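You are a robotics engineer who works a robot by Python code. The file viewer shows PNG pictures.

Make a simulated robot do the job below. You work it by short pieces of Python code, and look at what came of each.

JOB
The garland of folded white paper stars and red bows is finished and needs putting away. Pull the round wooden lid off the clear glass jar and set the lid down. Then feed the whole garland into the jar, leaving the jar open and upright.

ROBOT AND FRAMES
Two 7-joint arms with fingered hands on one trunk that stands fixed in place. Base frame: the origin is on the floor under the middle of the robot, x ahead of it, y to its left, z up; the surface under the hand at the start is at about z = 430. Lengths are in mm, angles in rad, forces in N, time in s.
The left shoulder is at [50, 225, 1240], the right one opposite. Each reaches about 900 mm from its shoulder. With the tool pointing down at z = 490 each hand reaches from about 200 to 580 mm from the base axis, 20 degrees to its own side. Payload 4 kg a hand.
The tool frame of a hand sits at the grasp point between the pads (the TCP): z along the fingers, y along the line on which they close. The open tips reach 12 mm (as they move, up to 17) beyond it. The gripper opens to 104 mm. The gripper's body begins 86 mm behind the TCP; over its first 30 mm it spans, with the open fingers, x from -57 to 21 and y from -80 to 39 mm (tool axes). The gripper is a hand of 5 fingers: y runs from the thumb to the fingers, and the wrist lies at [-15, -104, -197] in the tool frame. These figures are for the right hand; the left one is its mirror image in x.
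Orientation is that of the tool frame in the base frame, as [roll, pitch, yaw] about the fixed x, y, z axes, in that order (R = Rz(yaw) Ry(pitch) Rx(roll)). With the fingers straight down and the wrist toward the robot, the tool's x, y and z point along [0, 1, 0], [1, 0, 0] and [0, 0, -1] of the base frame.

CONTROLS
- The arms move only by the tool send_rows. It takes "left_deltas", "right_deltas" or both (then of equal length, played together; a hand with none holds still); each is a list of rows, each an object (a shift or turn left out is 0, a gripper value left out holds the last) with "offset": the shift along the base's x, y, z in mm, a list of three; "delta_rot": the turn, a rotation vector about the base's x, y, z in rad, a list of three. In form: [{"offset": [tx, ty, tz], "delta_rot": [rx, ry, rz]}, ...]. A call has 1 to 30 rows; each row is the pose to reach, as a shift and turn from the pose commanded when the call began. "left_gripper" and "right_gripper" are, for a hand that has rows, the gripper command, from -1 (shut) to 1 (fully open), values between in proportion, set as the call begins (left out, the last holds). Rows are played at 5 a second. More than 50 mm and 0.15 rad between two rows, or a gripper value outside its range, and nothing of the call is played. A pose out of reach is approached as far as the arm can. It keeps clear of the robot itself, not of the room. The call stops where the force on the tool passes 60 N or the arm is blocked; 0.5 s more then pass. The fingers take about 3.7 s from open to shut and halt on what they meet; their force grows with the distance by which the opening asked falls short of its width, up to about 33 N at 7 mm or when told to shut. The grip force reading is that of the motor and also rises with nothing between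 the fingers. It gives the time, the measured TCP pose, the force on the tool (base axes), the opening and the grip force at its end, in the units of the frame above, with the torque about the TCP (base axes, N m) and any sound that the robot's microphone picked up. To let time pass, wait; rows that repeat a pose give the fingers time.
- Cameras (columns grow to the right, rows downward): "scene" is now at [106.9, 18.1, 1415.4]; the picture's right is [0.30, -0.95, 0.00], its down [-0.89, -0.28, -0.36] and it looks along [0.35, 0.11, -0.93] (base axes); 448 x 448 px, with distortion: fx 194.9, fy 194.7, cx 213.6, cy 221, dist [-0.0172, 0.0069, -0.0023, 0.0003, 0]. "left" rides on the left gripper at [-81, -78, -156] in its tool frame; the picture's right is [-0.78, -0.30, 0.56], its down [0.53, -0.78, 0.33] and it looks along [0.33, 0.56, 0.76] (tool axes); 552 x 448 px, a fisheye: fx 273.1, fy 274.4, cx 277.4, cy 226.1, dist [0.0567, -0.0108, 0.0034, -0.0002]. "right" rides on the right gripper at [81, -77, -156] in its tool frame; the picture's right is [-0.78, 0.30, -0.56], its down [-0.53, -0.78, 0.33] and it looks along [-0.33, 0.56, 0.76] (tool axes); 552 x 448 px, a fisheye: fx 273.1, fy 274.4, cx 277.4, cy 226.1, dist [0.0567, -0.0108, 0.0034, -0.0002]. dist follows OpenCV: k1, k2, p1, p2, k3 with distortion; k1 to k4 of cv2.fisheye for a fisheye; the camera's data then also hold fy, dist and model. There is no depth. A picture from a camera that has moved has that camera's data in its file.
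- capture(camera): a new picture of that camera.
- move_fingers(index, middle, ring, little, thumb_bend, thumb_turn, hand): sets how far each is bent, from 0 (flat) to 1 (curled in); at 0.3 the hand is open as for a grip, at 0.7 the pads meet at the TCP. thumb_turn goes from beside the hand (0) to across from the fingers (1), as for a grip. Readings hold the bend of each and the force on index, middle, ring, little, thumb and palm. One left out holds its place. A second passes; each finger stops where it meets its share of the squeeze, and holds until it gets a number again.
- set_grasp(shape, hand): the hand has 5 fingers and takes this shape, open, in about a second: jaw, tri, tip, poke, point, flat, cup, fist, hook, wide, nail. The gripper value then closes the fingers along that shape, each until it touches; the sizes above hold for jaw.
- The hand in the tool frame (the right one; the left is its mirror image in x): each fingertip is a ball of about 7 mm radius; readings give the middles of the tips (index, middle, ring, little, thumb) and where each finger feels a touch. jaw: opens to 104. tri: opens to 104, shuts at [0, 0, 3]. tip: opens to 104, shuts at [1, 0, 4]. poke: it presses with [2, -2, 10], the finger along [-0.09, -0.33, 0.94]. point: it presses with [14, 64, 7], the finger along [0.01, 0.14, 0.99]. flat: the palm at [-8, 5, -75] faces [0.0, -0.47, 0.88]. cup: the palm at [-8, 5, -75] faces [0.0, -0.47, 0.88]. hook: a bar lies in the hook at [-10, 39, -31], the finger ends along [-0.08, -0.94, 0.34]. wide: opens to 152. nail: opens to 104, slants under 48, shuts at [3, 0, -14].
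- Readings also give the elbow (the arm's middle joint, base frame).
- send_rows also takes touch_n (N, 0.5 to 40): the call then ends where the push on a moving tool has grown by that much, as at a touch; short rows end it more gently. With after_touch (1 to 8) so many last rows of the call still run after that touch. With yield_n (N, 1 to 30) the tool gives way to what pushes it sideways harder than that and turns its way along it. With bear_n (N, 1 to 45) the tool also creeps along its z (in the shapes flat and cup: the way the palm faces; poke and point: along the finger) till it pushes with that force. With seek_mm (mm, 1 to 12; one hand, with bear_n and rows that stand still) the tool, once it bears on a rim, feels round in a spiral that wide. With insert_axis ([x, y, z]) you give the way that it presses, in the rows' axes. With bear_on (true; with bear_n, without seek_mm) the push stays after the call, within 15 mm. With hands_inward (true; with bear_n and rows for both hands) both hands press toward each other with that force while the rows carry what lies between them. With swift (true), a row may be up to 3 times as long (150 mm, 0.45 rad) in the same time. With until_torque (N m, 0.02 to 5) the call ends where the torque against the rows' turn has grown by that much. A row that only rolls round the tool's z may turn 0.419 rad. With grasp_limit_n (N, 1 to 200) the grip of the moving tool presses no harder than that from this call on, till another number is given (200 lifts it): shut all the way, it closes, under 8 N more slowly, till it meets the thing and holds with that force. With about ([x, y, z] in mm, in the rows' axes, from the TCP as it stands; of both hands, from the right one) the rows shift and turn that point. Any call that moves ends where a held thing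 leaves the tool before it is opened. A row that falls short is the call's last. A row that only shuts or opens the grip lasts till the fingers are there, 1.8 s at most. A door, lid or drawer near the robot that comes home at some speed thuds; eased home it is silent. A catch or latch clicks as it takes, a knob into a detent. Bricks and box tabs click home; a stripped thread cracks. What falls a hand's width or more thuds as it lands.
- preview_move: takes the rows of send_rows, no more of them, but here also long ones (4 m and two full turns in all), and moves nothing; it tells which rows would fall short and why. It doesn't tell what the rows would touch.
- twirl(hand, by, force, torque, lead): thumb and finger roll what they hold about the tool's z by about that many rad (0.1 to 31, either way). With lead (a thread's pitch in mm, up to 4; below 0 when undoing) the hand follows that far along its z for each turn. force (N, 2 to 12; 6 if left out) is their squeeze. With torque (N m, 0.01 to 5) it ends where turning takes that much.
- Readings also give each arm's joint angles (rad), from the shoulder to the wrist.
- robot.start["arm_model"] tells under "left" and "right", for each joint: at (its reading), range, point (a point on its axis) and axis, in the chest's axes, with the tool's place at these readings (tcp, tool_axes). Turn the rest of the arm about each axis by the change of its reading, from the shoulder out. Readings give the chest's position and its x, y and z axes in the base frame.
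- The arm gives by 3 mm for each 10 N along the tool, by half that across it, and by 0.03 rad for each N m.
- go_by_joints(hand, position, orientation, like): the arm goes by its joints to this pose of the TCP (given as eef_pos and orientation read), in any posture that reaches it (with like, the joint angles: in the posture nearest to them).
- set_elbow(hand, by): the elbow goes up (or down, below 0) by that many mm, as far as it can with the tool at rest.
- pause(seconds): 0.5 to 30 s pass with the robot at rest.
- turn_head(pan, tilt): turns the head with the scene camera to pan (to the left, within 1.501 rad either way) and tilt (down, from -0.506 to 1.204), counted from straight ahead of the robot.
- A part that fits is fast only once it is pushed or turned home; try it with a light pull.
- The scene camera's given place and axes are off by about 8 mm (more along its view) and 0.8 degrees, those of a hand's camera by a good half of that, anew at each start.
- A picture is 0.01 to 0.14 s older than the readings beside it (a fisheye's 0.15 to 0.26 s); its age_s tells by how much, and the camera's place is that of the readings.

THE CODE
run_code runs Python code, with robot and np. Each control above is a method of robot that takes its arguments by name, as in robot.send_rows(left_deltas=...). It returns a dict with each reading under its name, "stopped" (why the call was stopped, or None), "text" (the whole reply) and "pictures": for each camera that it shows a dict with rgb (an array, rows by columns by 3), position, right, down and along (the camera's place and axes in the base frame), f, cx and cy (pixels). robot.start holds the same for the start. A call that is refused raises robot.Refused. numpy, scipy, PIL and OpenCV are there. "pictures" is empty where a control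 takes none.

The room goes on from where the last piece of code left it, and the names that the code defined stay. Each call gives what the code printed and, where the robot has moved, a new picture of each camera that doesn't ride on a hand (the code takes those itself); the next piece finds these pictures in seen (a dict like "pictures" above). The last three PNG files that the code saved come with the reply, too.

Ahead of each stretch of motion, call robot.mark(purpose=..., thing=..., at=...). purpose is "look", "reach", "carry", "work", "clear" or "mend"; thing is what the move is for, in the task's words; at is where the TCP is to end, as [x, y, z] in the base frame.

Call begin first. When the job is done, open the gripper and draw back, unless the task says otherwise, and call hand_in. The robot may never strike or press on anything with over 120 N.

Request:
begin()

```text
The code runs in /workdir/runs/start0.
time: 0.0
left_eef_pos: [600.5, 220.1, 753.0]
left_orientation: [3.141, 0.0, 1.57]
left_wrist_force: [-0.3, -0.1, 0.7]
left_torque: [-0.02, -0.01, 0.01]
left_opening: 103.4
left_gripper_force: 0.1
left_shape: jaw
left_bend: [0.3, 0.3, 0.3, 0.3, 0.3, 0.97]
left_finger forces: [0.0, 0.0, 0.0, 0.1, 0.0, 0.1]
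left_fingertips: [[-5.8, 57.6, 2.7], [11.4, 59.1, 3.9], [28.0, 60.1, 0.1], [43.4, 57.2, -18.5], [-0.2, -58.8, 1.6]]
left_joint angles: [0.379, 0.391, -0.473, 1.461, 0.241, -1.049, 0.449]
left_elbow: [187.0, 350.7, 945.3]
right_eef_pos: [543.8, -185.3, 735.8]
right_orientation: [3.14, 0.0, 1.57]
right_wrist_force: [-0.5, -0.1, -0.6]
right_torque: [0.02, -0.02, -0.01]
right_opening: 103.6
right_gripper_force: 0.1
right_shape: jaw
right_bend: [0.3, 0.3, 0.3, 0.3, 0.3, 0.97]
right_finger forces: [0.0, 0.0, 0.0, 0.1, 0.0, 0.0]
right_fingertips: [[5.6, 58.4, 3.3], [-11.1, 59.3, 3.6], [-27.7, 58.9, -0.3], [-43.2, 56.7, -19.0], [0.1, -59.0, 2.3]]
right_joint angles: [0.171, 0.248, -0.332, 1.628, 0.065, -1.101, 0.377]
right_elbow: [128.8, -304.0, 907.1]
chest position: [0.6, 1.5, 1239.8]
chest axes: [[1.0, 0.0, 0.0], [0.0, 1.0, 0.0], [0.0, 0.0, 1.0]]
head pan, tilt: [0.307, 1.201]
at 0 s; pictures: scene
```

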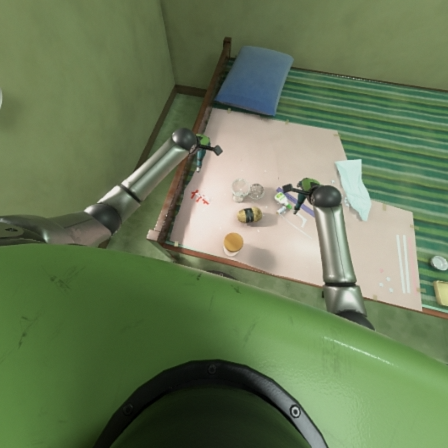

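```python
from PIL import Image
import cv2, json
print(robot.start.keys())
print(robot.start['arm_model'])
def save(p,name,crop=None,scale=2):
    im=Image.fromarray(np.asarray(p['rgb']).astype(np.uint8))
    if crop: im=im.crop(crop)
    im=im.resize((int(im.width*scale),int(im.height*scale)),Image.BICUBIC)
    im.save(name)
S0=robot.capture(camera='scene')['pictures']['scene']
L0=robot.capture(camera='left')['pictures']['left']
R0=robot.capture(camera='right')['pictures']['right']
print({k:v for k,v in S0.items() if k!='rgb'})
print({k:v for k,v in L0.items() if k!='rgb'})
save(S0,'s.png',(160,130,340,280),6)
save(L0,'l.png');save(R0,'r.png')
```

```text
dict_keys(['stopped', 'text', 'time', 'left_eef_pos', 'left_orientation', 'left_wrist_force', 'left_torque', 'left_opening', 'left_gripper_force', 'left_shape', 'left_bend', 'left_finger forces', 'left_fingertips', 'left_joint angles', 'left_elbow', 'right_eef_pos', 'right_orientation', 'right_wrist_force', 'right_torque', 'right_opening', 'right_gripper_force', 'right_shape', 'right_bend', 'right_finger forces', 'right_fingertips', 'right_joint angles', 'right_elbow', 'chest position', 'chest axes', 'head pan, tilt', 'pictures', 'arm_model'])
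{'left': {'at': [0.37821, 0.3913, -0.47246, 1.46102, 0.2412, -1.04947, 0.44907], 'range': [[-1.15192, 2.96706], [-0.40143, 2.56563], [-2.56563, 2.56563], [0.03491, 2.51327], [-2.86234, 2.86234], [-2.00713, 2.00713], [-3.00197, 3.00197]], 'point': [[50.0, 155.0, 0.0], [50.0, 225.0, 0.0], [85.8, 265.0, -90.2], [187.3, 350.1, -297.3], [289.7, 318.8, -307.1], [496.9, 234.3, -290.9], [530.0, 234.3, -334.8]], 'axis': [[0.0, -1.0, 0.0], [0.9293, 0.0, 0.3692], [-0.3413, -0.3813, 0.8591], [-0.2975, -0.8232, -0.4836], [-0.9236, 0.3764, -0.0724], [-0.3467, -0.9009, -0.2612], [-0.6019, 0.0001, 0.7986]], 'slides': [False, False, False, False, False, False, False], 'tcp': [601.4, 219.3, -488.1], 'tool_axes': [[0.0, 1.0, -0.0001], [1.0, 0.0, 0.0001], [0.0001, -0.0001, -1.0]]}, 'right': {'at': [0.17069, 0.24836, -0.33109, 1.62804, 0.0651, -1.10078, 0.37769], 'range': [[-1.15192, 2.96706], [-0.40143, 2.56563], [-2.56563, 2.56563], [0.03491, 2.51327], [-2.86234, 2.86234], [-2.00713, 2.00713], [-3.00197, 3.00197]], 'point': [[50.0, -155.0, 0.0], [50.0, -225.0, 0.0], [67.3, -250.8, -100.3], [126.6, -304.7, -332.7], [229.6, -274.6, -337.3], [439.3, -200.8, -306.6], [472.4, -200.9, -350.6]], 'axis': [[0.0, -1.0, 0.0], [-0.9855, 0.0, -0.1699], [0.1647, -0.2458, -0.9552], [0.2808, -0.9167, 0.2843], [0.9345, 0.3286, 0.1365], [0.2945, -0.9295, 0.222], [0.6014, -0.0003, -0.799]], 'slides': [False, False, False, False, False, False, False], 'tcp': [543.7, -185.9, -503.9], 'tool_axes': [[0.0002, 1.0, -0.0002], [1.0, -0.0002, -0.0006], [-0.0006, -0.0002, -1.0]]}}
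{'position': array([ 106.9,   18.1, 1415.4]), 'right': array([ 0.3028, -0.953 ,  0.    ]), 'down': array([-0.8883, -0.2822, -0.3624]), 'along': array([ 0.3453,  0.1097, -0.932 ]), 'f': 194.9, 'cx': 213.6, 'cy': 221.0, 'fy': 194.7, 'dist': array([-0.0172,  0.0069, -0.0023,  0.0003,  0.    ]), 'model': 'radial', 'age_s': 0.105}
{'position': array([524. , 138.6, 907.4]), 'right': array([-0.2952, -0.7765, -0.5567]), 'down': array([-0.777 ,  0.5341, -0.3332]), 'along': array([ 0.556 ,  0.3342, -0.761 ]), 'f': 273.1, 'cx': 277.4, 'cy': 226.1, 'fy': 274.4, 'dist': array([ 0.0567, -0.0108,  0.0034, -0.0002]), 'model': 'fisheye', 'age_s': 0.182}
at 0 s; pictures: s.png, l.png, r.png
```

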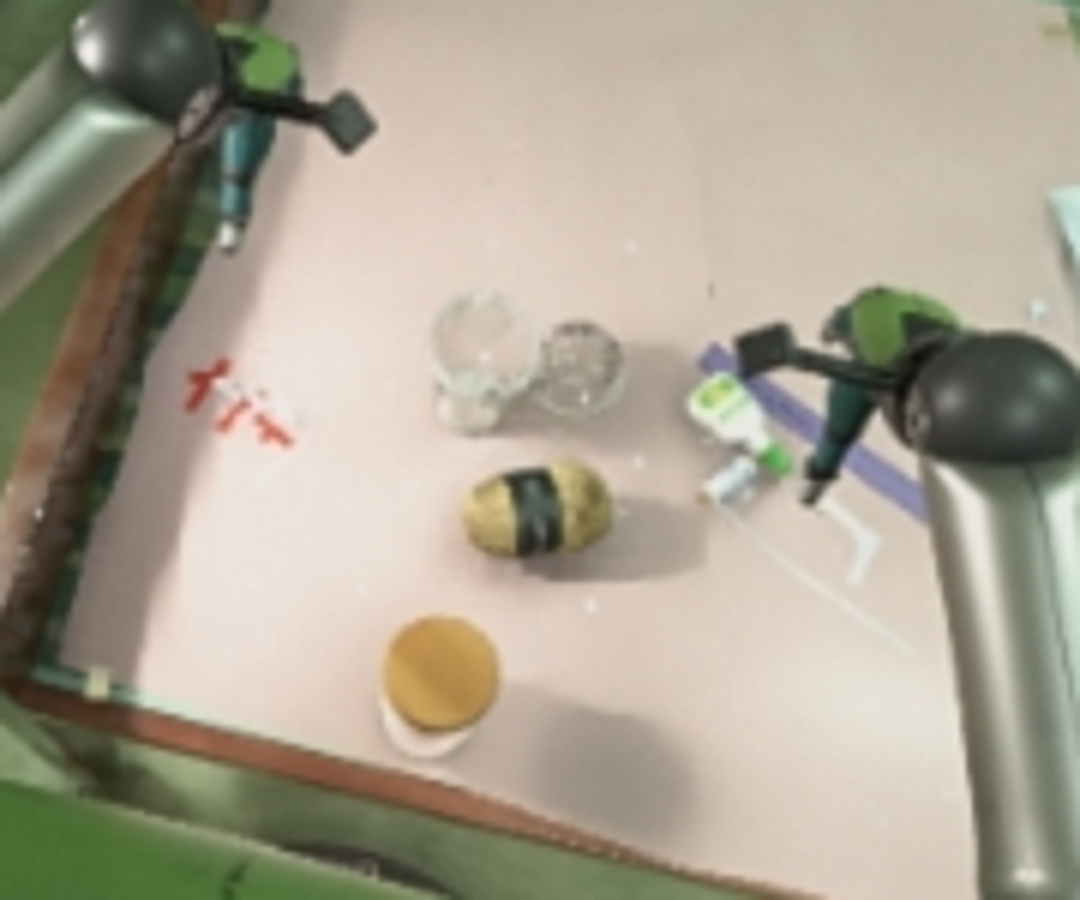

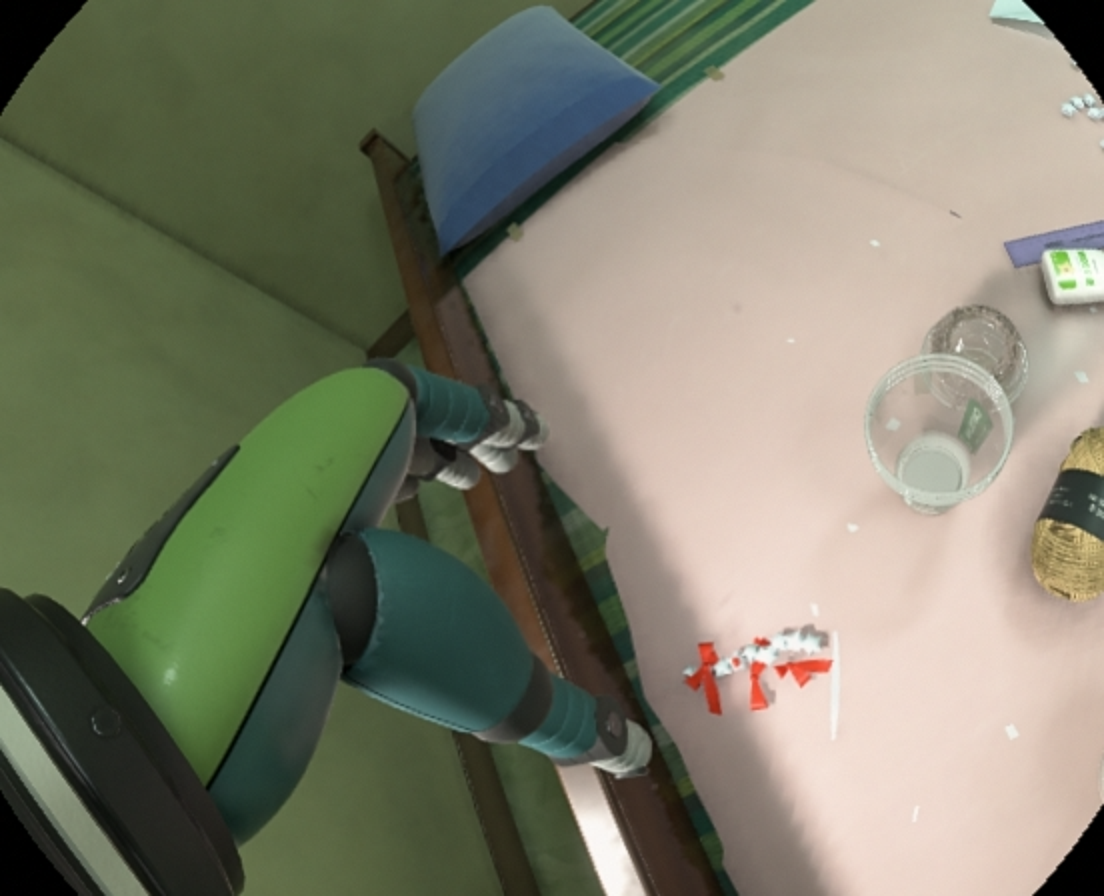

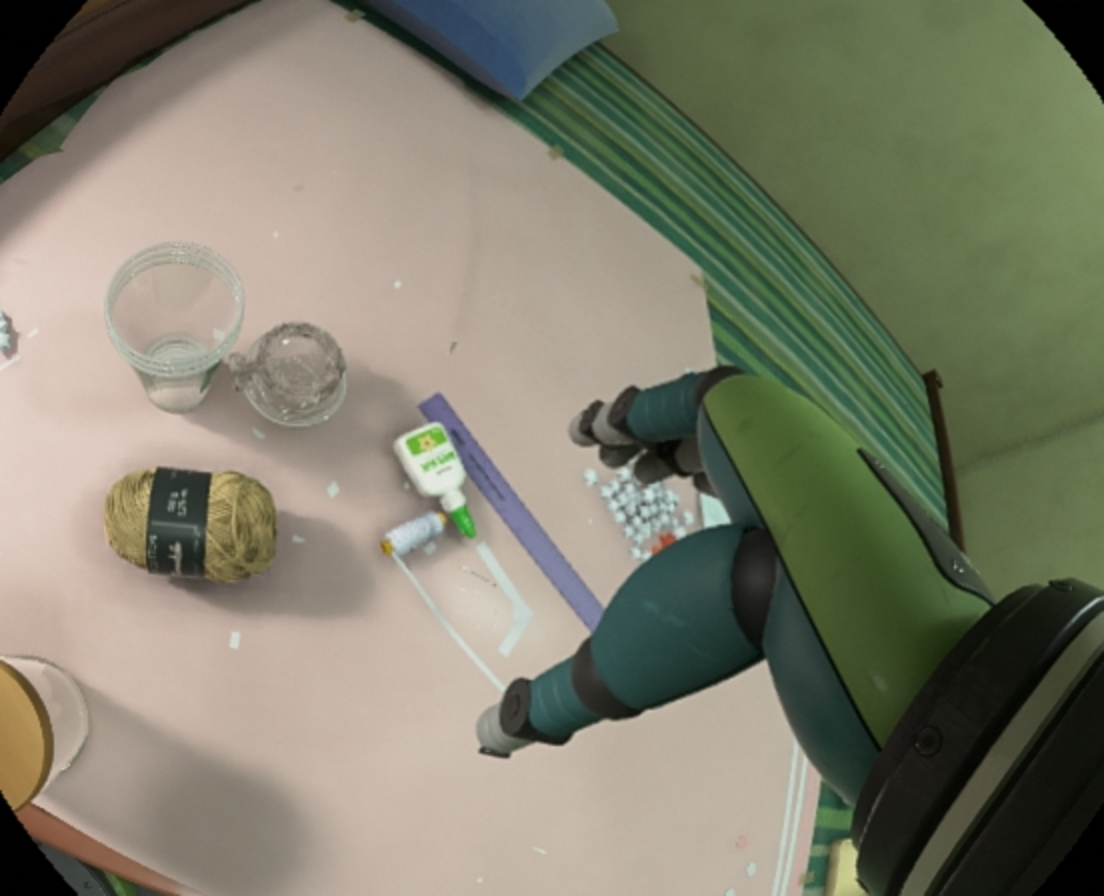

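```python
from scipy.spatial.transform import Rotation as Rot
np.set_printoptions(precision=2,suppress=True)
def Kof(p): return np.array([[p['f'],0,p['cx']],[0,p['fy'],p['cy']],[0,0,1.]])
def Rc(p): return np.array([p['right'],p['down'],p['along']]).T
def ray(p,u,v):
    pt=np.array([[[u,v]]],float)
    if p['model']=='fisheye': q=cv2.fisheye.undistortPoints(pt,Kof(p),np.array(p['dist'],float))
    else: q=cv2.undistortPoints(pt,Kof(p),np.array(p['dist'],float))
    d=Rc(p)@np.array([q[0,0,0],q[0,0,1],1]); return np.array(p['position'],float),d/np.linalg.norm(d)
def hit(p,u,v,z=430):
    o,d=ray(p,u,v); return o+d*(z-o[2])/d[2]
def proj(p,X):
    X=np.atleast_2d(np.array(X,float)); c=(X-p['position'])@Rc(p)
    if p['model']=='fisheye': q,_=cv2.fisheye.projectPoints(c.reshape(-1,1,3),np.zeros(3),np.zeros(3),Kof(p),np.array(p['dist'],float))
    else: q,_=cv2.projectPoints(c.reshape(-1,1,3),np.zeros(3),np.zeros(3),Kof(p),np.array(p['dist'],float))
    return q.reshape(-1,2)
def tri(obs):
    A=np.zeros((3,3));b=np.zeros(3);rs=[]
    for p,u,v in obs:
        o,d=ray(p,u,v);M=np.eye(3)-np.outer(d,d);A+=M;b+=M@o;rs.append((o,M))
    X=np.linalg.solve(A,b);return X,[float(np.linalg.norm(M@(X-o))) for o,M in rs]
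def zc(x,y,crop,s): return ((x+.5)/s-.5+crop[0],(y+.5)/s-.5+crop[1])
save(L0,'l.png',(330,290,440,380),9)
save(R0,'r.png',(0,310,110,420),8)
save(S0,'s.png',(210,220,260,270),16)
sc=(160,130)
print('yarn',tri([(S0,*zc(535,510,sc,6)),(R0,179/2,521/2),(L0,1078/2,500/2)]))
print('speck',tri([(S0,*zc(630,246,sc,6)),(R0,*zc(397,285,(0,0),2)),(L0,*zc(874,243,(0,0),2))]))
print('speck',tri([(S0,*zc(711,290,sc,6)),(R0,*zc(453,347,(0,0),2)),(L0,*zc(955,213,(0,0),2))]))
print('speck',tri([(S0,*zc(591,604,sc,6)),(R0,*zc(235,640,(0,0),2))]))
print('speck',tri([(S0,*zc(639,462,sc,6)),(R0,*zc(333,489,(0,0),2)),(L0,*zc(1081,377,(0,0),2))]))
print('bow',tri([(S0,*zc(205,380,sc,6)),(L0,*zc(706,673,(0,0),2))]))
print('bow',tri([(S0,*zc(290,442,sc,6)),(L0,*zc(830,665,(0,0),2))]))
print('jar bottom',hit(S0,*zc(430,705,sc,6)))
for z in (520,540,560,580): print(hit(S0,*zc(441,673,sc,6),z), np.linalg.norm(hit(S0,*zc(384,673,sc,6),z)-hit(S0,*zc(499,673,sc,6),z)))
```

```text
yarn (array([540.46, -36.24, 478.34]), [3.2073528006150975, 7.546554152699132, 4.504082099304653])
speck (array([857.77, -62.64, 442.71]), [7.736065159731462, 3.8451105003984796, 4.195353353540386])
speck (array([ 825.85, -147.11,  451.14]), [7.127434832440499, 4.149674511139727, 3.734005404921497])
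speck (array([ 484.04, -109.31,  450.18]), [4.093672685675426, 4.093672685675412])
speck (array([ 626.66, -118.66,  451.47]), [4.9121561017443325, 4.466277987187346, 4.6116553062879175])
bow (array([578.9 , 278.23, 475.07]), [4.203865843254557, 4.20386584325442])
bow (array([540.56, 185.05, 482.16]), [2.481545705352712, 2.48154570535269])
jar bottom [361.71   3.49 430.  ]
[365.93   3.57 520.  ] 90.8035965780743
[360.14   3.9  540.  ] 88.7753723971926
[354.36   4.22 560.  ] 86.7471482163109
[348.57   4.54 580.  ] 84.71892403542917
at 0 s; pictures: l.png, r.png, s.png
```

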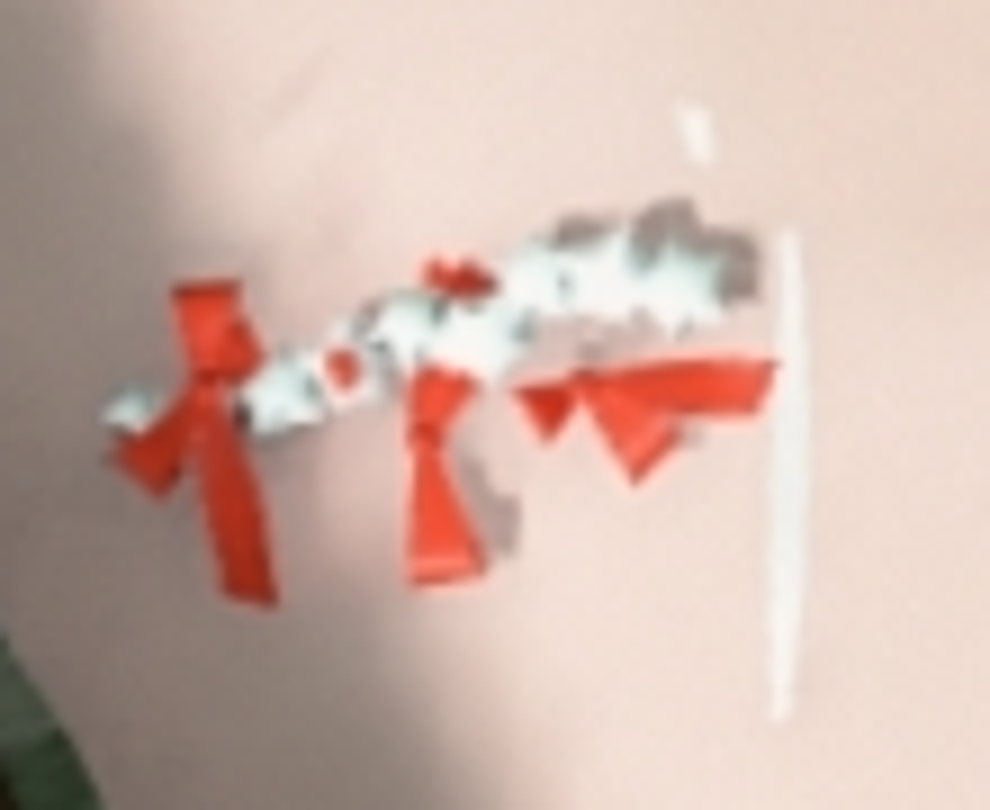

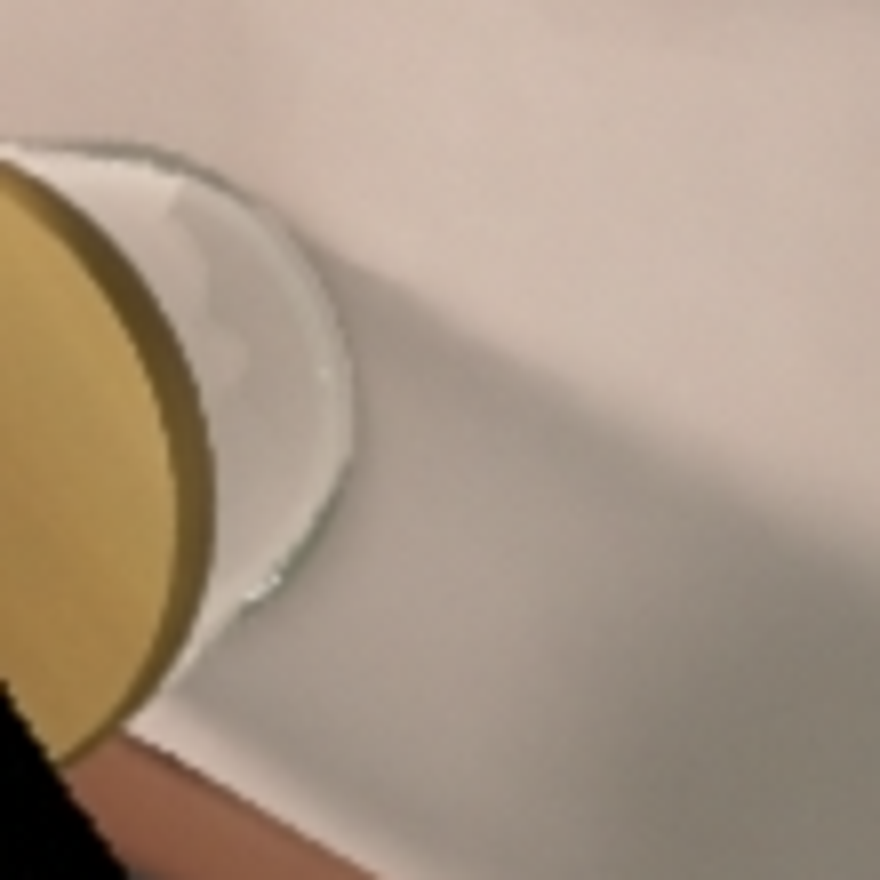

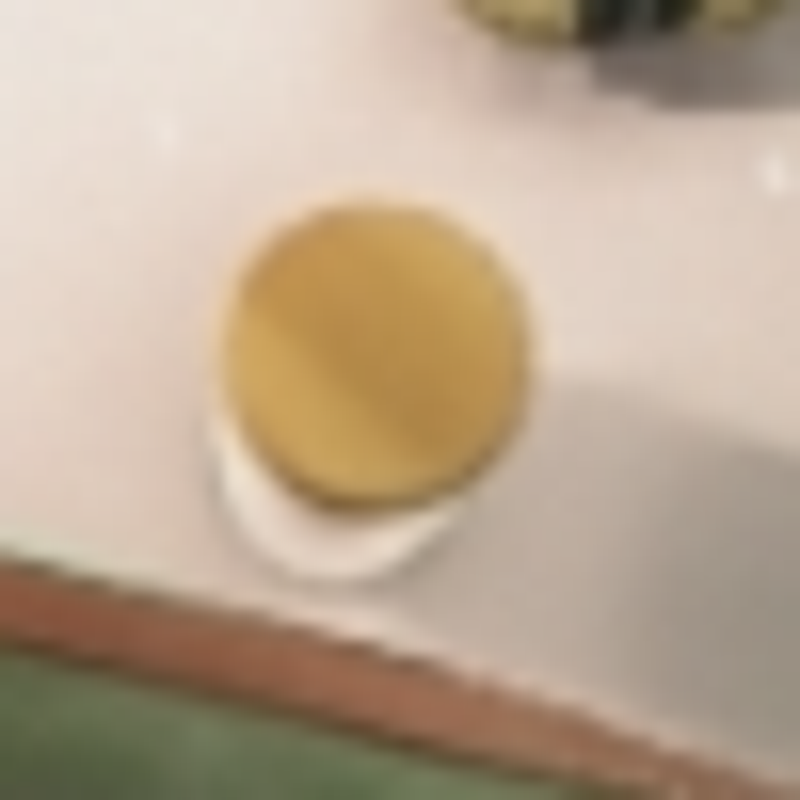

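```python
def avgcap(cam,n=6):
    ps=[robot.capture(camera=cam)['pictures'][cam] for _ in range(n)]
    p=dict(ps[-1]);p['rgb']=np.mean([np.asarray(q['rgb'],float) for q in ps],0).round().astype(np.uint8);return p
S0=avgcap('scene');L0=avgcap('left');R0=avgcap('right')
def ortho(p,x0,x1,y0,y1,z,s=1.5,grid=50):
    xs=np.arange(x1,x0,-1/s);ys=np.arange(y1,y0,-1/s)
    X,Y=np.meshgrid(xs,ys,indexing='ij')
    uv=proj(p,np.c_[X.ravel(),Y.ravel(),np.full(X.size,z)]).astype(np.float32)
    im=cv2.remap(np.asarray(p['rgb']).astype(np.uint8),uv[:,0].reshape(X.shape),uv[:,1].reshape(X.shape),cv2.INTER_CUBIC)
    if grid:
        for x in range(int(np.ceil(x0/grid)*grid),int(x1),grid):
            r=int((x1-x)*s);cv2.putText(im,str(x),(2,r),0,.45,(0,0,255),1)
            for y in range(int(np.ceil(y0/grid)*grid),int(y1),grid):
                c=int((y1-y)*s);cv2.drawMarker(im,(c,r),(0,0,255),0,6,1)
        for y in range(int(np.ceil(y0/grid)*grid),int(y1),grid):
            cv2.putText(im,str(y),(int((y1-y)*s)-12,12),0,.45,(0,0,255),1)
    return im
save(R0,'r.png',(280,210,380,300),9)
Image.fromarray(ortho(S0,200,850,-450,400,432,1.3)).save('s.png')
Image.fromarray(np.hstack([ortho(L0,250,750,-150,400,432,1.3),ortho(R0,250,750,-300,250,432,1.3)])).save('l.png')
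```

```text
at 0 s; pictures: r.png, s.png, l.png
```

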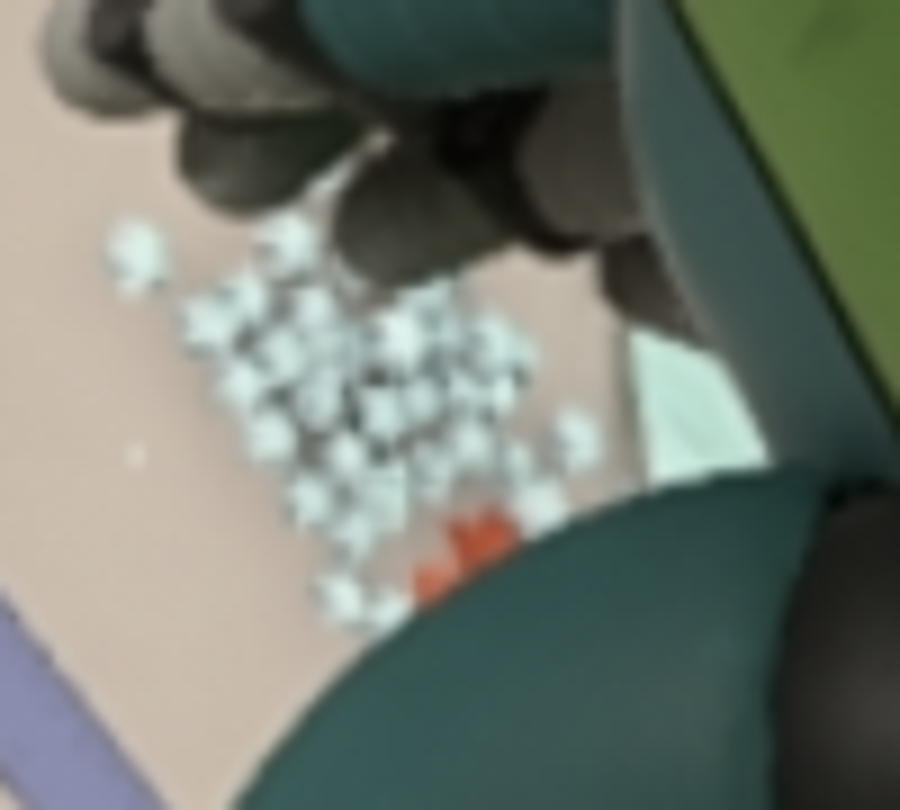

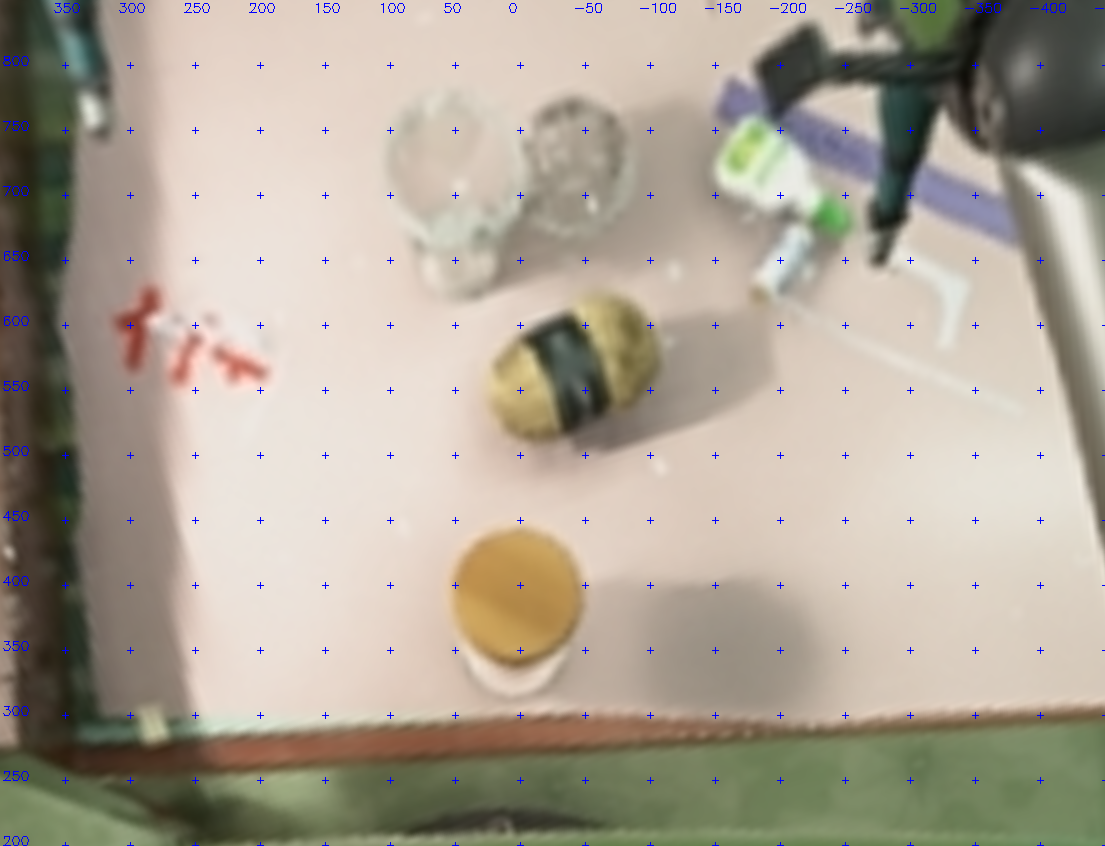

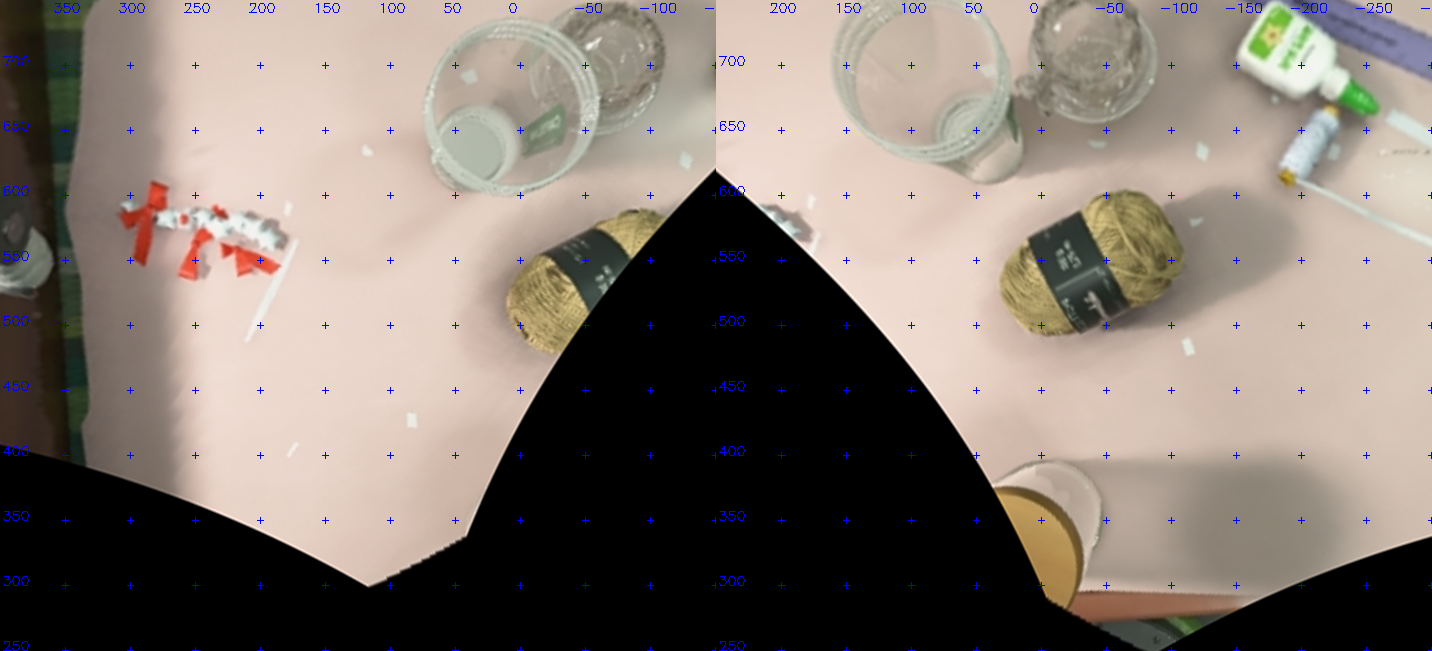

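```python
from scipy.optimize import least_squares, minimize
AM=robot.start['arm_model'];CH=np.array([0,0,1240.])
def fk(hand,q,full=False):
    m=AM[hand];R=np.eye(3);t=np.zeros(3);pts=[]
    for i in range(7):
        a=np.array(m['axis'][i]);a/=np.linalg.norm(a);p=np.array(m['point'][i])
        pts.append(R@p+t+CH)
        Ri=Rot.from_rotvec(a*(q[i]-m['at'][i])).as_matrix();ti=p-Ri@p
        t=R@ti+t;R=R@Ri
    P=R@np.array(m['tcp'])+t+CH;RR=R@np.array(m['tool_axes']).T
    return (P,RR,np.array(pts)) if full else (P,RR)
for e in (0.035,0.1,0.2,0.3,0.5):
    q=list(AM['left']['at']);q[3]=e
    P,R,pts=fk('left',q,True);print(e,np.linalg.norm(pts[5]-pts[1]))
st=robot.start
def pose(hand,s=None):
    s=s or st
    return np.array(s[hand+'_eef_pos'],float),Rot.from_euler('xyz',s[hand+'_orientation']).as_matrix()
def prev(hand,P,R):
    p0,R0_=pose(hand)
    row={'offset':(np.array(P)-p0).tolist(),'delta_rot':Rot.from_matrix(R@R0_.T).as_rotvec().tolist()}
    return robot.preview_move(**{hand+'_deltas':[row]})
RD=np.array([[0,1,0],[1,0,0],[0,0,-1.]]).T
for P in ([570,200,442],[520,220,442],[470,220,442],[450,220,442]):
    print(P,prev('left',P,RD)['text'])
print('heap',hit(R0,320,255,440))
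save(S0,'s.png',(130,20,448,320),3.5)
```

```text
0.035 680.584856721084
0.1 681.1381749057153
0.2 680.5859453191454
0.3 678.33406968717
0.5 668.7581986068054
[570, 200, 442] left hand would fall short: row 1 (row 1: the arm is stretched; short by 69.0 mm and 0.0 rad; no clear posture reaches the last pose from here)
left fingertips at the last pose, as now bent (base frame): [[629.0, 193.0, 438.0], [630.0, 210.0, 437.0], [631.0, 227.0, 441.0], [628.0, 242.0, 460.0], [512.0, 199.0, 439.0]]
[520, 220, 442] left hand would fall short: row 1 (row 1: the arm is stretched; short by 34.0 mm and 0.0 rad; no clear posture reaches the last pose from here)
left fingertips at the last pose, as now bent (base frame): [[579.0, 213.0, 438.0], [580.0, 230.0, 437.0], [581.0, 247.0, 441.0], [578.0, 262.0, 460.0], [462.0, 219.0, 439.0]]
[470, 220, 442] every row is in reach
left fingertips at the last pose, as now bent (base frame): [[529.0, 213.0, 438.0], [530.0, 230.0, 437.0], [531.0, 247.0, 441.0], [528.0, 262.0, 460.0], [412.0, 219.0, 439.0]]
[450, 220, 442] every row is in reach
left fingertips at the last pose, as now bent (base frame): [[509.0, 213.0, 438.0], [510.0, 230.0, 437.0], [511.0, 247.0, 441.0], [508.0, 262.0, 460.0], [392.0, 219.0, 439.0]]
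heap [ 796.17 -432.69  440.  ]
at 0 s; pictures: scene, s.png
```

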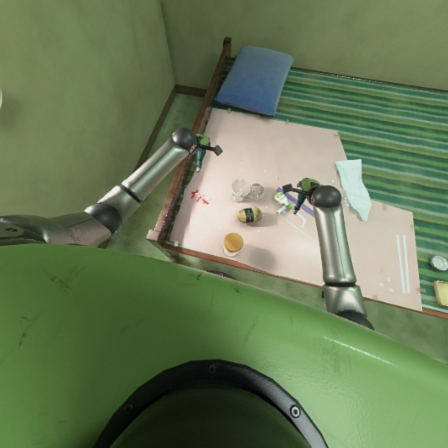

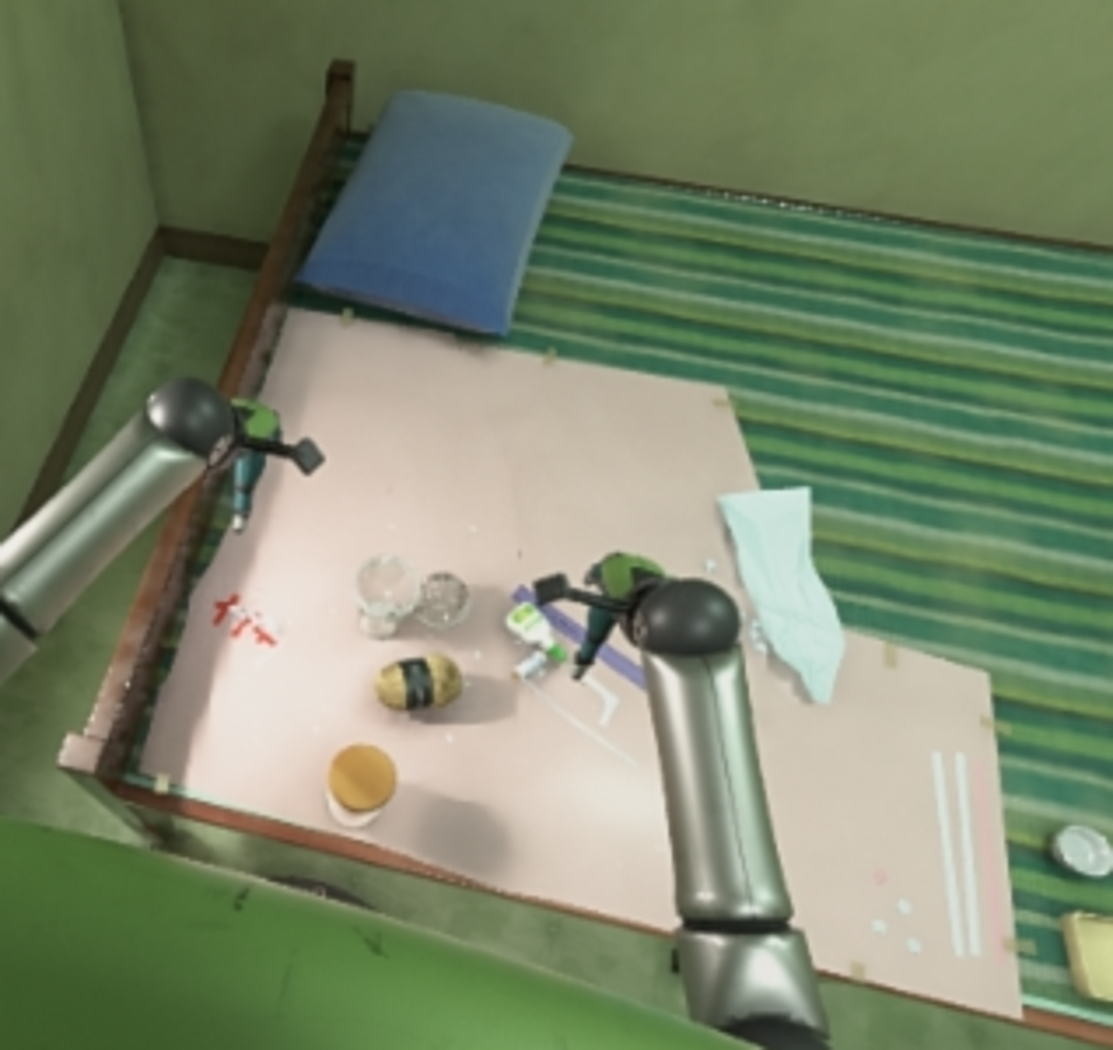

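```python
def blob(p,u,v,r=4,sign=1):
    g=np.asarray(p['rgb'],float)[:,:,1:].mean(2)*sign
    for _ in range(2):
        i,j=int(round(v)),int(round(u));w=g[i-r:i+r+1,j-r:j+r+1]
        w=w-np.median(w);w=np.clip(w-0.4*w.max(),0,None)
        yy,xx=np.mgrid[i-r:i+r+1,j-r:j+r+1];u,v=(w*xx).sum()/w.sum(),(w*yy).sum()/w.sum()
    return u,v
h=lambda x,y:zc(x,y,(0,0),2); s6=lambda x,y:zc(x,y,sc,6)
S0['cam']='scene';L0['cam']='left';R0['cam']='right'
raw={'a':[(S0,s6(630,246)),(R0,h(397,285)),(L0,h(874,243))],
'b':[(S0,s6(711,290)),(R0,h(453,347)),(L0,h(955,213))],
'c':[(S0,s6(591,604)),(R0,h(235,640))],
'd':[(S0,s6(639,462)),(R0,h(333,489)),(L0,h(1081,377))],
'e':[(S0,s6(492,243)),(R0,h(276,234)),(L0,h(790,341))],
'f':[(S0,s6(362,590)),(L0,h(1011,732))],
'g':[(R0,h(33,332)),(L0,h(814,609))]}
OBS=[]
for k,l in raw.items():
    for p,uv in l:
        b=blob(p,*uv,r=3 if p is S0 else 5,sign=-1 if k=='b' else 1)
        if np.hypot(b[0]-uv[0],b[1]-uv[1])>1.2: b=uv
        OBS.append((k,p,b))
def corr(p,c):
    q=dict(p);R=Rc(p);q['position']=np.array(p['position'])+R@c[:3];R=R@Rot.from_rotvec(c[3:]).as_matrix()
    q['right'],q['down'],q['along']=R.T;return q
r8=lambda x,y:zc(x,y,(0,310),8); s16=lambda x,y:zc(x,y,(210,220),16)
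CIR=[('top',R0,[r8(*a) for a in [(60,235),(110,300),(150,390),(175,490),(175,580),(155,670)]]),
('low',R0,[r8(*a) for a in [(80,215),(150,310),(200,420),(215,510),(205,600),(165,690)]]),
('bot',R0,[r8(*a) for a in [(180,165),(250,205),(310,270),(345,350),(355,420),(335,510),(280,580)]]),
('top',S0,[s16(*a) for a in [(222,355),(268,240),(378,197),(490,240),(535,350)]]),
('low',S0,[s16(*a) for a in [(375,513),(270,470),(480,470)]]),
('bot',S0,[s16(*a) for a in [(335,585),(250,545),(420,560)]])]
cams=['scene','left','right']
def BA(verbose=True):
    names=sorted(set(o[0] for o in OBS))
    P0=[np.mean([hit(p,*b,432) for k,p,b in OBS if k==n],0)[:2] for n in names]
    x0=np.r_[np.zeros(18),431,350,2,550,540,44,43,np.ravel(P0)]
    def res(x):
        C={c:x[6*i:6*i+6] for i,c in enumerate(cams)};zs,jx,jy,zt,zl,rl,rb=x[18:25];P=x[25:].reshape(-1,2)
        r=[(zs-430)/3]
        for c in cams:
            k=1 if c=='scene' else .55
            r+=list(C[c][:3]/(np.array([5,5,8])*k))+list(C[c][3:]/(0.009*k))
        for k,p,b in OBS:
            r+=list((proj(corr(p,C[p['cam']]),[*P[names.index(k)],zs])[0]-b)/0.5)
        for k,p,l in CIR:
            q=corr(p,C[p['cam']]);z,rad={'top':(zt,rl),'low':(zl,rl),'bot':(zs+2,rb)}[k]
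            for uv in l:
                X=hit(q,*uv,z);r.append((np.hypot(X[0]-jx,X[1]-jy)-rad)/(np.linalg.norm(X-q['position'])/q['f']*0.7))
        return np.array(r)
    s=least_squares(res,x0,x_scale='jac',loss='soft_l1');x=s.x
    sd=np.sqrt(np.diag(np.linalg.inv(s.jac.T@s.jac)))
    C={c:x[6*i:6*i+6] for i,c in enumerate(cams)}
    if verbose:
        for c in cams: print(c,C[c][:3],np.degrees(C[c][3:]))
        print('zs,jx,jy,zt,zl,rl,rb',x[18:25],sd[18:25],'rms',np.sqrt(np.mean(s.fun**2)),abs(s.fun).max())
    return C,x[18:25],dict(zip(names,x[25:].reshape(-1,2)))
C,J,PT=BA();print(PT)
q=corr(L0,C['left'])
for n,a,z in [('endstar',(670,285),438),('s2',(595,275),438),('s3',(535,280),438),('s4',(475,335),438),('s5',(405,325),438),('s6',(340,370),438),('s7',(280,395),438),('s8',(130,410),438),('bowR',(585,380),438),('bowM',(425,435),438),('bowL',(205,385),445)]:
    print(n,hit(q,*zc(*a,(330,290),9),z))
for x in (472,474,476,478,482,490): print(x,prev('left',[x,210,442],RD)['text'].split('\n')[0])
```

```text
scene [ 1.7   2.72 -3.3 ] [-0.52 -0.01 -0.19]
left [ 0.52 -0.61  6.2 ] [-0.05 -0.11 -0.09]
right [-0.5  -0.38 -3.72] [-0.38 -0.02  0.09]
zs,jx,jy,zt,zl,rl,rb [430.46 347.82  -2.1  558.28 540.65  45.32  43.41] [2.94 3.33 2.61 4.93 5.37 0.97 1.18] rms 0.3999491368889967 1.4088876586615393
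{'a': array([862.6 , -64.21]), 'b': array([ 836.82, -151.77]), 'c': array([ 479.47, -111.78]), 'd': array([ 629.72, -123.39]), 'e': array([823.7 ,  70.94]), 'f': array([432.2 ,  85.47]), 'g': array([593.49, 180.34])}
endstar [570.5 196.3 438. ]
s2 [578.47 207.75 438.  ]
s3 [582.75 218.08 438.  ]
s4 [578.73 232.46 438.  ]
s5 [586.28 243.65 438.  ]
s6 [584.12 258.46 438.  ]
s7 [584.82 271.03 438.  ]
s8 [594.7  299.72 438.  ]
bowR [562.23 217.55 438.  ]
bowM [566.17 248.66 438.  ]
bowL [591.83 281.69 445.  ]
472 every row is in reach
474 every row is in reach
476 left hand would fall short: row 1 (row 1: the arm is stretched; short by 7.0 mm and 0.0 rad; no clear posture reaches the last pose from here)
478 left hand would fall short: row 1 (row 1: the arm is stretched; short by 7.0 mm and 0.0 rad; no clear posture reaches the last pose from here)
482 left hand would fall short: row 1 (row 1: the arm is stretched; short by 10.0 mm and 0.0 rad; no clear posture reaches the last pose from here)
490 left hand would fall short: row 1 (row 1: the arm is stretched; short by 16.0 mm and 0.0 rad; no clear posture reaches the last pose from here)
at 0 s; pictures: scene
```

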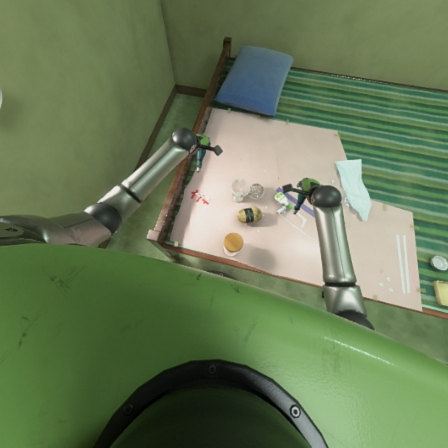

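```python
from scipy.spatial.transform import Slerp
from scipy.interpolate import PchipInterpolator
CMD={h_:pose(h_) for h_ in ('left','right')}
SH={'left':np.array([50,225,1240.]),'right':np.array([50,-225,1240.])}
WR={}
for h_ in SH:
    P,R,pts=fk(h_,AM[h_]['at'],True);WR[h_]=R.T@(pts[5]-P)
print(WR)
def wd(hand,P,R): return np.linalg.norm(np.array(P)+R@WR[hand]-SH[hand])
def Rz(d): return Rot.from_euler('z',d,degrees=True).as_matrix()
def Rx(d): return Rot.from_euler('x',d,degrees=True).as_matrix()
def Ry(d): return Rot.from_euler('y',d,degrees=True).as_matrix()
def path(hand,wps,n,ease=True):
    p0,R0_=CMD[hand];Ps=np.array([p0]+[w[0] for w in wps],float);Rs=[R0_]+[w[1] for w in wps]
    rv=np.array([Rot.from_matrix(R@R0_.T).as_rotvec() for R in Rs])
    d=[max(np.linalg.norm(Ps[i+1]-Ps[i])/50,Rot.from_matrix(Rs[i+1]@Rs[i].T).magnitude()/.15,1e-3) for i in range(len(wps))]
    t=np.r_[0,np.cumsum(d)];t/=t[-1];u=np.arange(1,n+1)/n
    if ease: u=0.4*u+0.6*(3*u**2-2*u**3)
    return [{'offset':(PchipInterpolator(t,Ps)(a)-p0).tolist(),'delta_rot':PchipInterpolator(t,rv)(a).tolist()} for a in np.clip(u,0,1)]
def show(hand,s=None):
    s=s or st
    print(hand,{k[len(hand)+1:]:s[k] for k in s if k.startswith(hand+'_') and not any(w in k for w in('elbow','shape'))})
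def upd(r):
    global st
    st={**st,**{k:v for k,v in r.items() if k!='pictures'}};return r
def send(rows,**kw):
    r=upd(robot.send_rows(**{h_+'_deltas':v for h_,v in rows.items()},**kw))
    for h_,v in rows.items():
        p0,R0_=CMD[h_];P=p0+np.array(v[-1].get('offset',[0,0,0]));R=Rot.from_rotvec(v[-1].get('delta_rot',[0,0,0])).as_matrix()@R0_
        pm,Rm=pose(h_)
        if r['stopped'] or np.linalg.norm(pm-P)>5 or 'bear_n' in kw or 'yield_n' in kw: CMD[h_]=(pm,Rm)
        else: CMD[h_]=(P,R)
    print('t',r['time'],'stopped:',r['stopped'])
    return r
RLJ=Rz(5)@Rx(-60)@RD@Rz(4)
print(RLJ, RLJ@WR['left'], wd('left',[348,2,497],RLJ))
RLJ2=Rz(5)@Rx(-60)@RD@Rz(-4)
print(RLJ2, RLJ2@WR['left'], wd('left',[348,2,497],RLJ2))
RRL=Rz(25)@RD
print(wd('right',[348,-2,552],RRL),wd('right',[370,-170,445],Rz(10)@RD))
for R in (RLJ,RLJ2): print(prev('left',[348,2,497],R)['text'])
print(prev('right',[348,-2,552],RRL)['text'])
```

```text
{'left': array([  14.98, -104.48, -197.21]), 'right': array([ -14.96, -104.52, -197.23])}
[[ 0.03  1.    0.08]
 [ 0.5   0.05 -0.86]
 [-0.86  0.06 -0.5 ]] [-118.64  172.22   79.35] 689.329804886206
[[-0.11  0.99  0.08]
 [ 0.49  0.12 -0.86]
 [-0.86 -0.06 -0.5 ]] [-120.09  164.78   91.98] 677.4025284567387
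558.6567568582093 637.2346245638464
left hand would fall short: row 1 (row 1: the arm is stretched; short by 12.0 mm and 0.035 rad; no clear posture reaches the last pose from here; it does with the tool turned by [0.524, 0.035, 0.035] rad about the base axes)
left fingertips at the last pose, as now bent (base frame): [[407.0, -1.0, 503.0], [408.0, 6.0, 488.0], [409.0, 18.0, 475.0], [405.0, 42.0, 472.0], [290.0, -4.0, 491.0]]
every row is in reach
left fingertips at the last pose, as now bent (base frame): [[407.0, 3.0, 496.0], [406.0, 10.0, 481.0], [405.0, 22.0, 468.0], [399.0, 46.0, 465.0], [291.0, -8.0, 499.0]]
every row is in reach
right fingertips at the last pose, as now bent (base frame): [[398.0, 27.0, 549.0], [406.0, 12.0, 548.0], [413.0, -3.0, 552.0], [418.0, -17.0, 571.0], [294.0, -28.0, 550.0]]
at 0 s; pictures: scene
```

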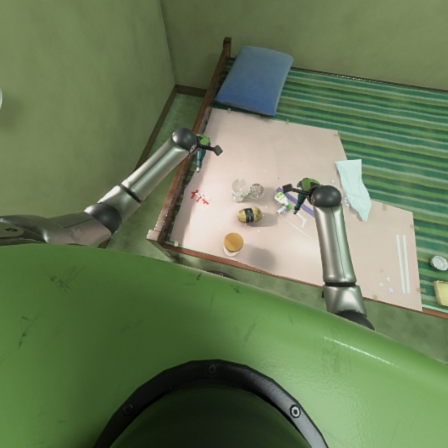

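```python
RLJ=Rz(5)@Rx(-60)@RD@Rz(-7)
rows={'left':path('left',[([400,150,610],Rz(4)@Rx(-45)@RD@Rz(-5)),([342,80,520],RLJ)],13),
      'right':path('right',[([390,-45,680],Rz(20)@RD),([348,-4,620],RRL)],13)}
print(robot.preview_move(left_deltas=rows['left'],right_deltas=rows['right'])['text'])
robot.mark(purpose='reach',thing='clear glass jar and its round wooden lid',at=[348,-4,620])
r=send(rows);show('left');show('right')
L1=avgcap('left');R1=avgcap('right');L1['cam']='left';R1['cam']='right'
def drawjar(p,J,C,s=2):
    q=corr(p,C[p['cam']]);im=cv2.resize(np.asarray(p['rgb']),None,fx=s,fy=s,interpolation=cv2.INTER_CUBIC)
    a=np.linspace(0,2*np.pi,48)
    for z,r_ in ((J[3],J[5]),(J[4],J[5]),(J[0]+2,J[6])):
        for u,v in proj(q,np.c_[J[1]+r_*np.cos(a),J[2]+r_*np.sin(a),np.full(48,z)]): cv2.circle(im,(int((u+.5)*s),int((v+.5)*s)),1,(0,0,255),-1)
    return Image.fromarray(im)
drawjar(L1,J,C).save('l.png');drawjar(R1,J,C).save('r.png')
```

```text
every row is in reach
left fingertips at the last pose, as now bent (base frame): [[401.0, 82.0, 516.0], [399.0, 90.0, 501.0], [397.0, 102.0, 488.0], [390.0, 125.0, 485.0], [285.0, 69.0, 524.0]]
right fingertips at the last pose, as now bent (base frame): [[398.0, 25.0, 617.0], [406.0, 10.0, 616.0], [413.0, -5.0, 620.0], [418.0, -19.0, 639.0], [294.0, -30.0, 618.0]]
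t 3.3 stopped: None
left {'eef_pos': [344.2, 78.6, 519.9], 'orientation': [-2.935, 1.039, 1.897], 'wrist_force': [-0.5, -0.5, -0.4], 'torque': [0.06, -0.02, 0.01], 'opening': 104.1, 'gripper_force': 0.1, 'bend': [0.3, 0.3, 0.3, 0.3, 0.3, 0.97], 'finger forces': [0.0, 0.1, 0.0, 0.0, 0.1, 0.0], 'fingertips': [[-5.8, 57.6, 2.7], [11.4, 59.1, 3.9], [28.0, 60.1, 0.1], [43.4, 57.2, -18.5], [-0.2, -58.8, 1.6]], 'joint angles': [-0.089, 0.072, -0.117, 0.749, 2.096, -0.681, -1.143]}
right {'eef_pos': [347.5, -3.6, 620.0], 'orientation': [-3.14, 0.004, 2.007], 'wrist_force': [-0.5, -0.8, -0.4], 'torque': [0.0, 0.01, 0.01], 'opening': 103.6, 'gripper_force': 0.1, 'bend': [0.3, 0.3, 0.3, 0.3, 0.3, 0.97], 'finger forces': [0.0, 0.1, 0.1, 0.0, 0.0, 0.1], 'fingertips': [[5.6, 58.4, 3.3], [-11.1, 59.3, 3.6], [-27.7, 58.9, -0.3], [-43.2, 56.7, -19.0], [0.1, -59.0, 2.3]], 'joint angles': [-0.098, 0.216, -0.778, 1.614, -0.206, -0.799, 0.485]}
at 3 s; pictures: scene, l.png, r.png
```

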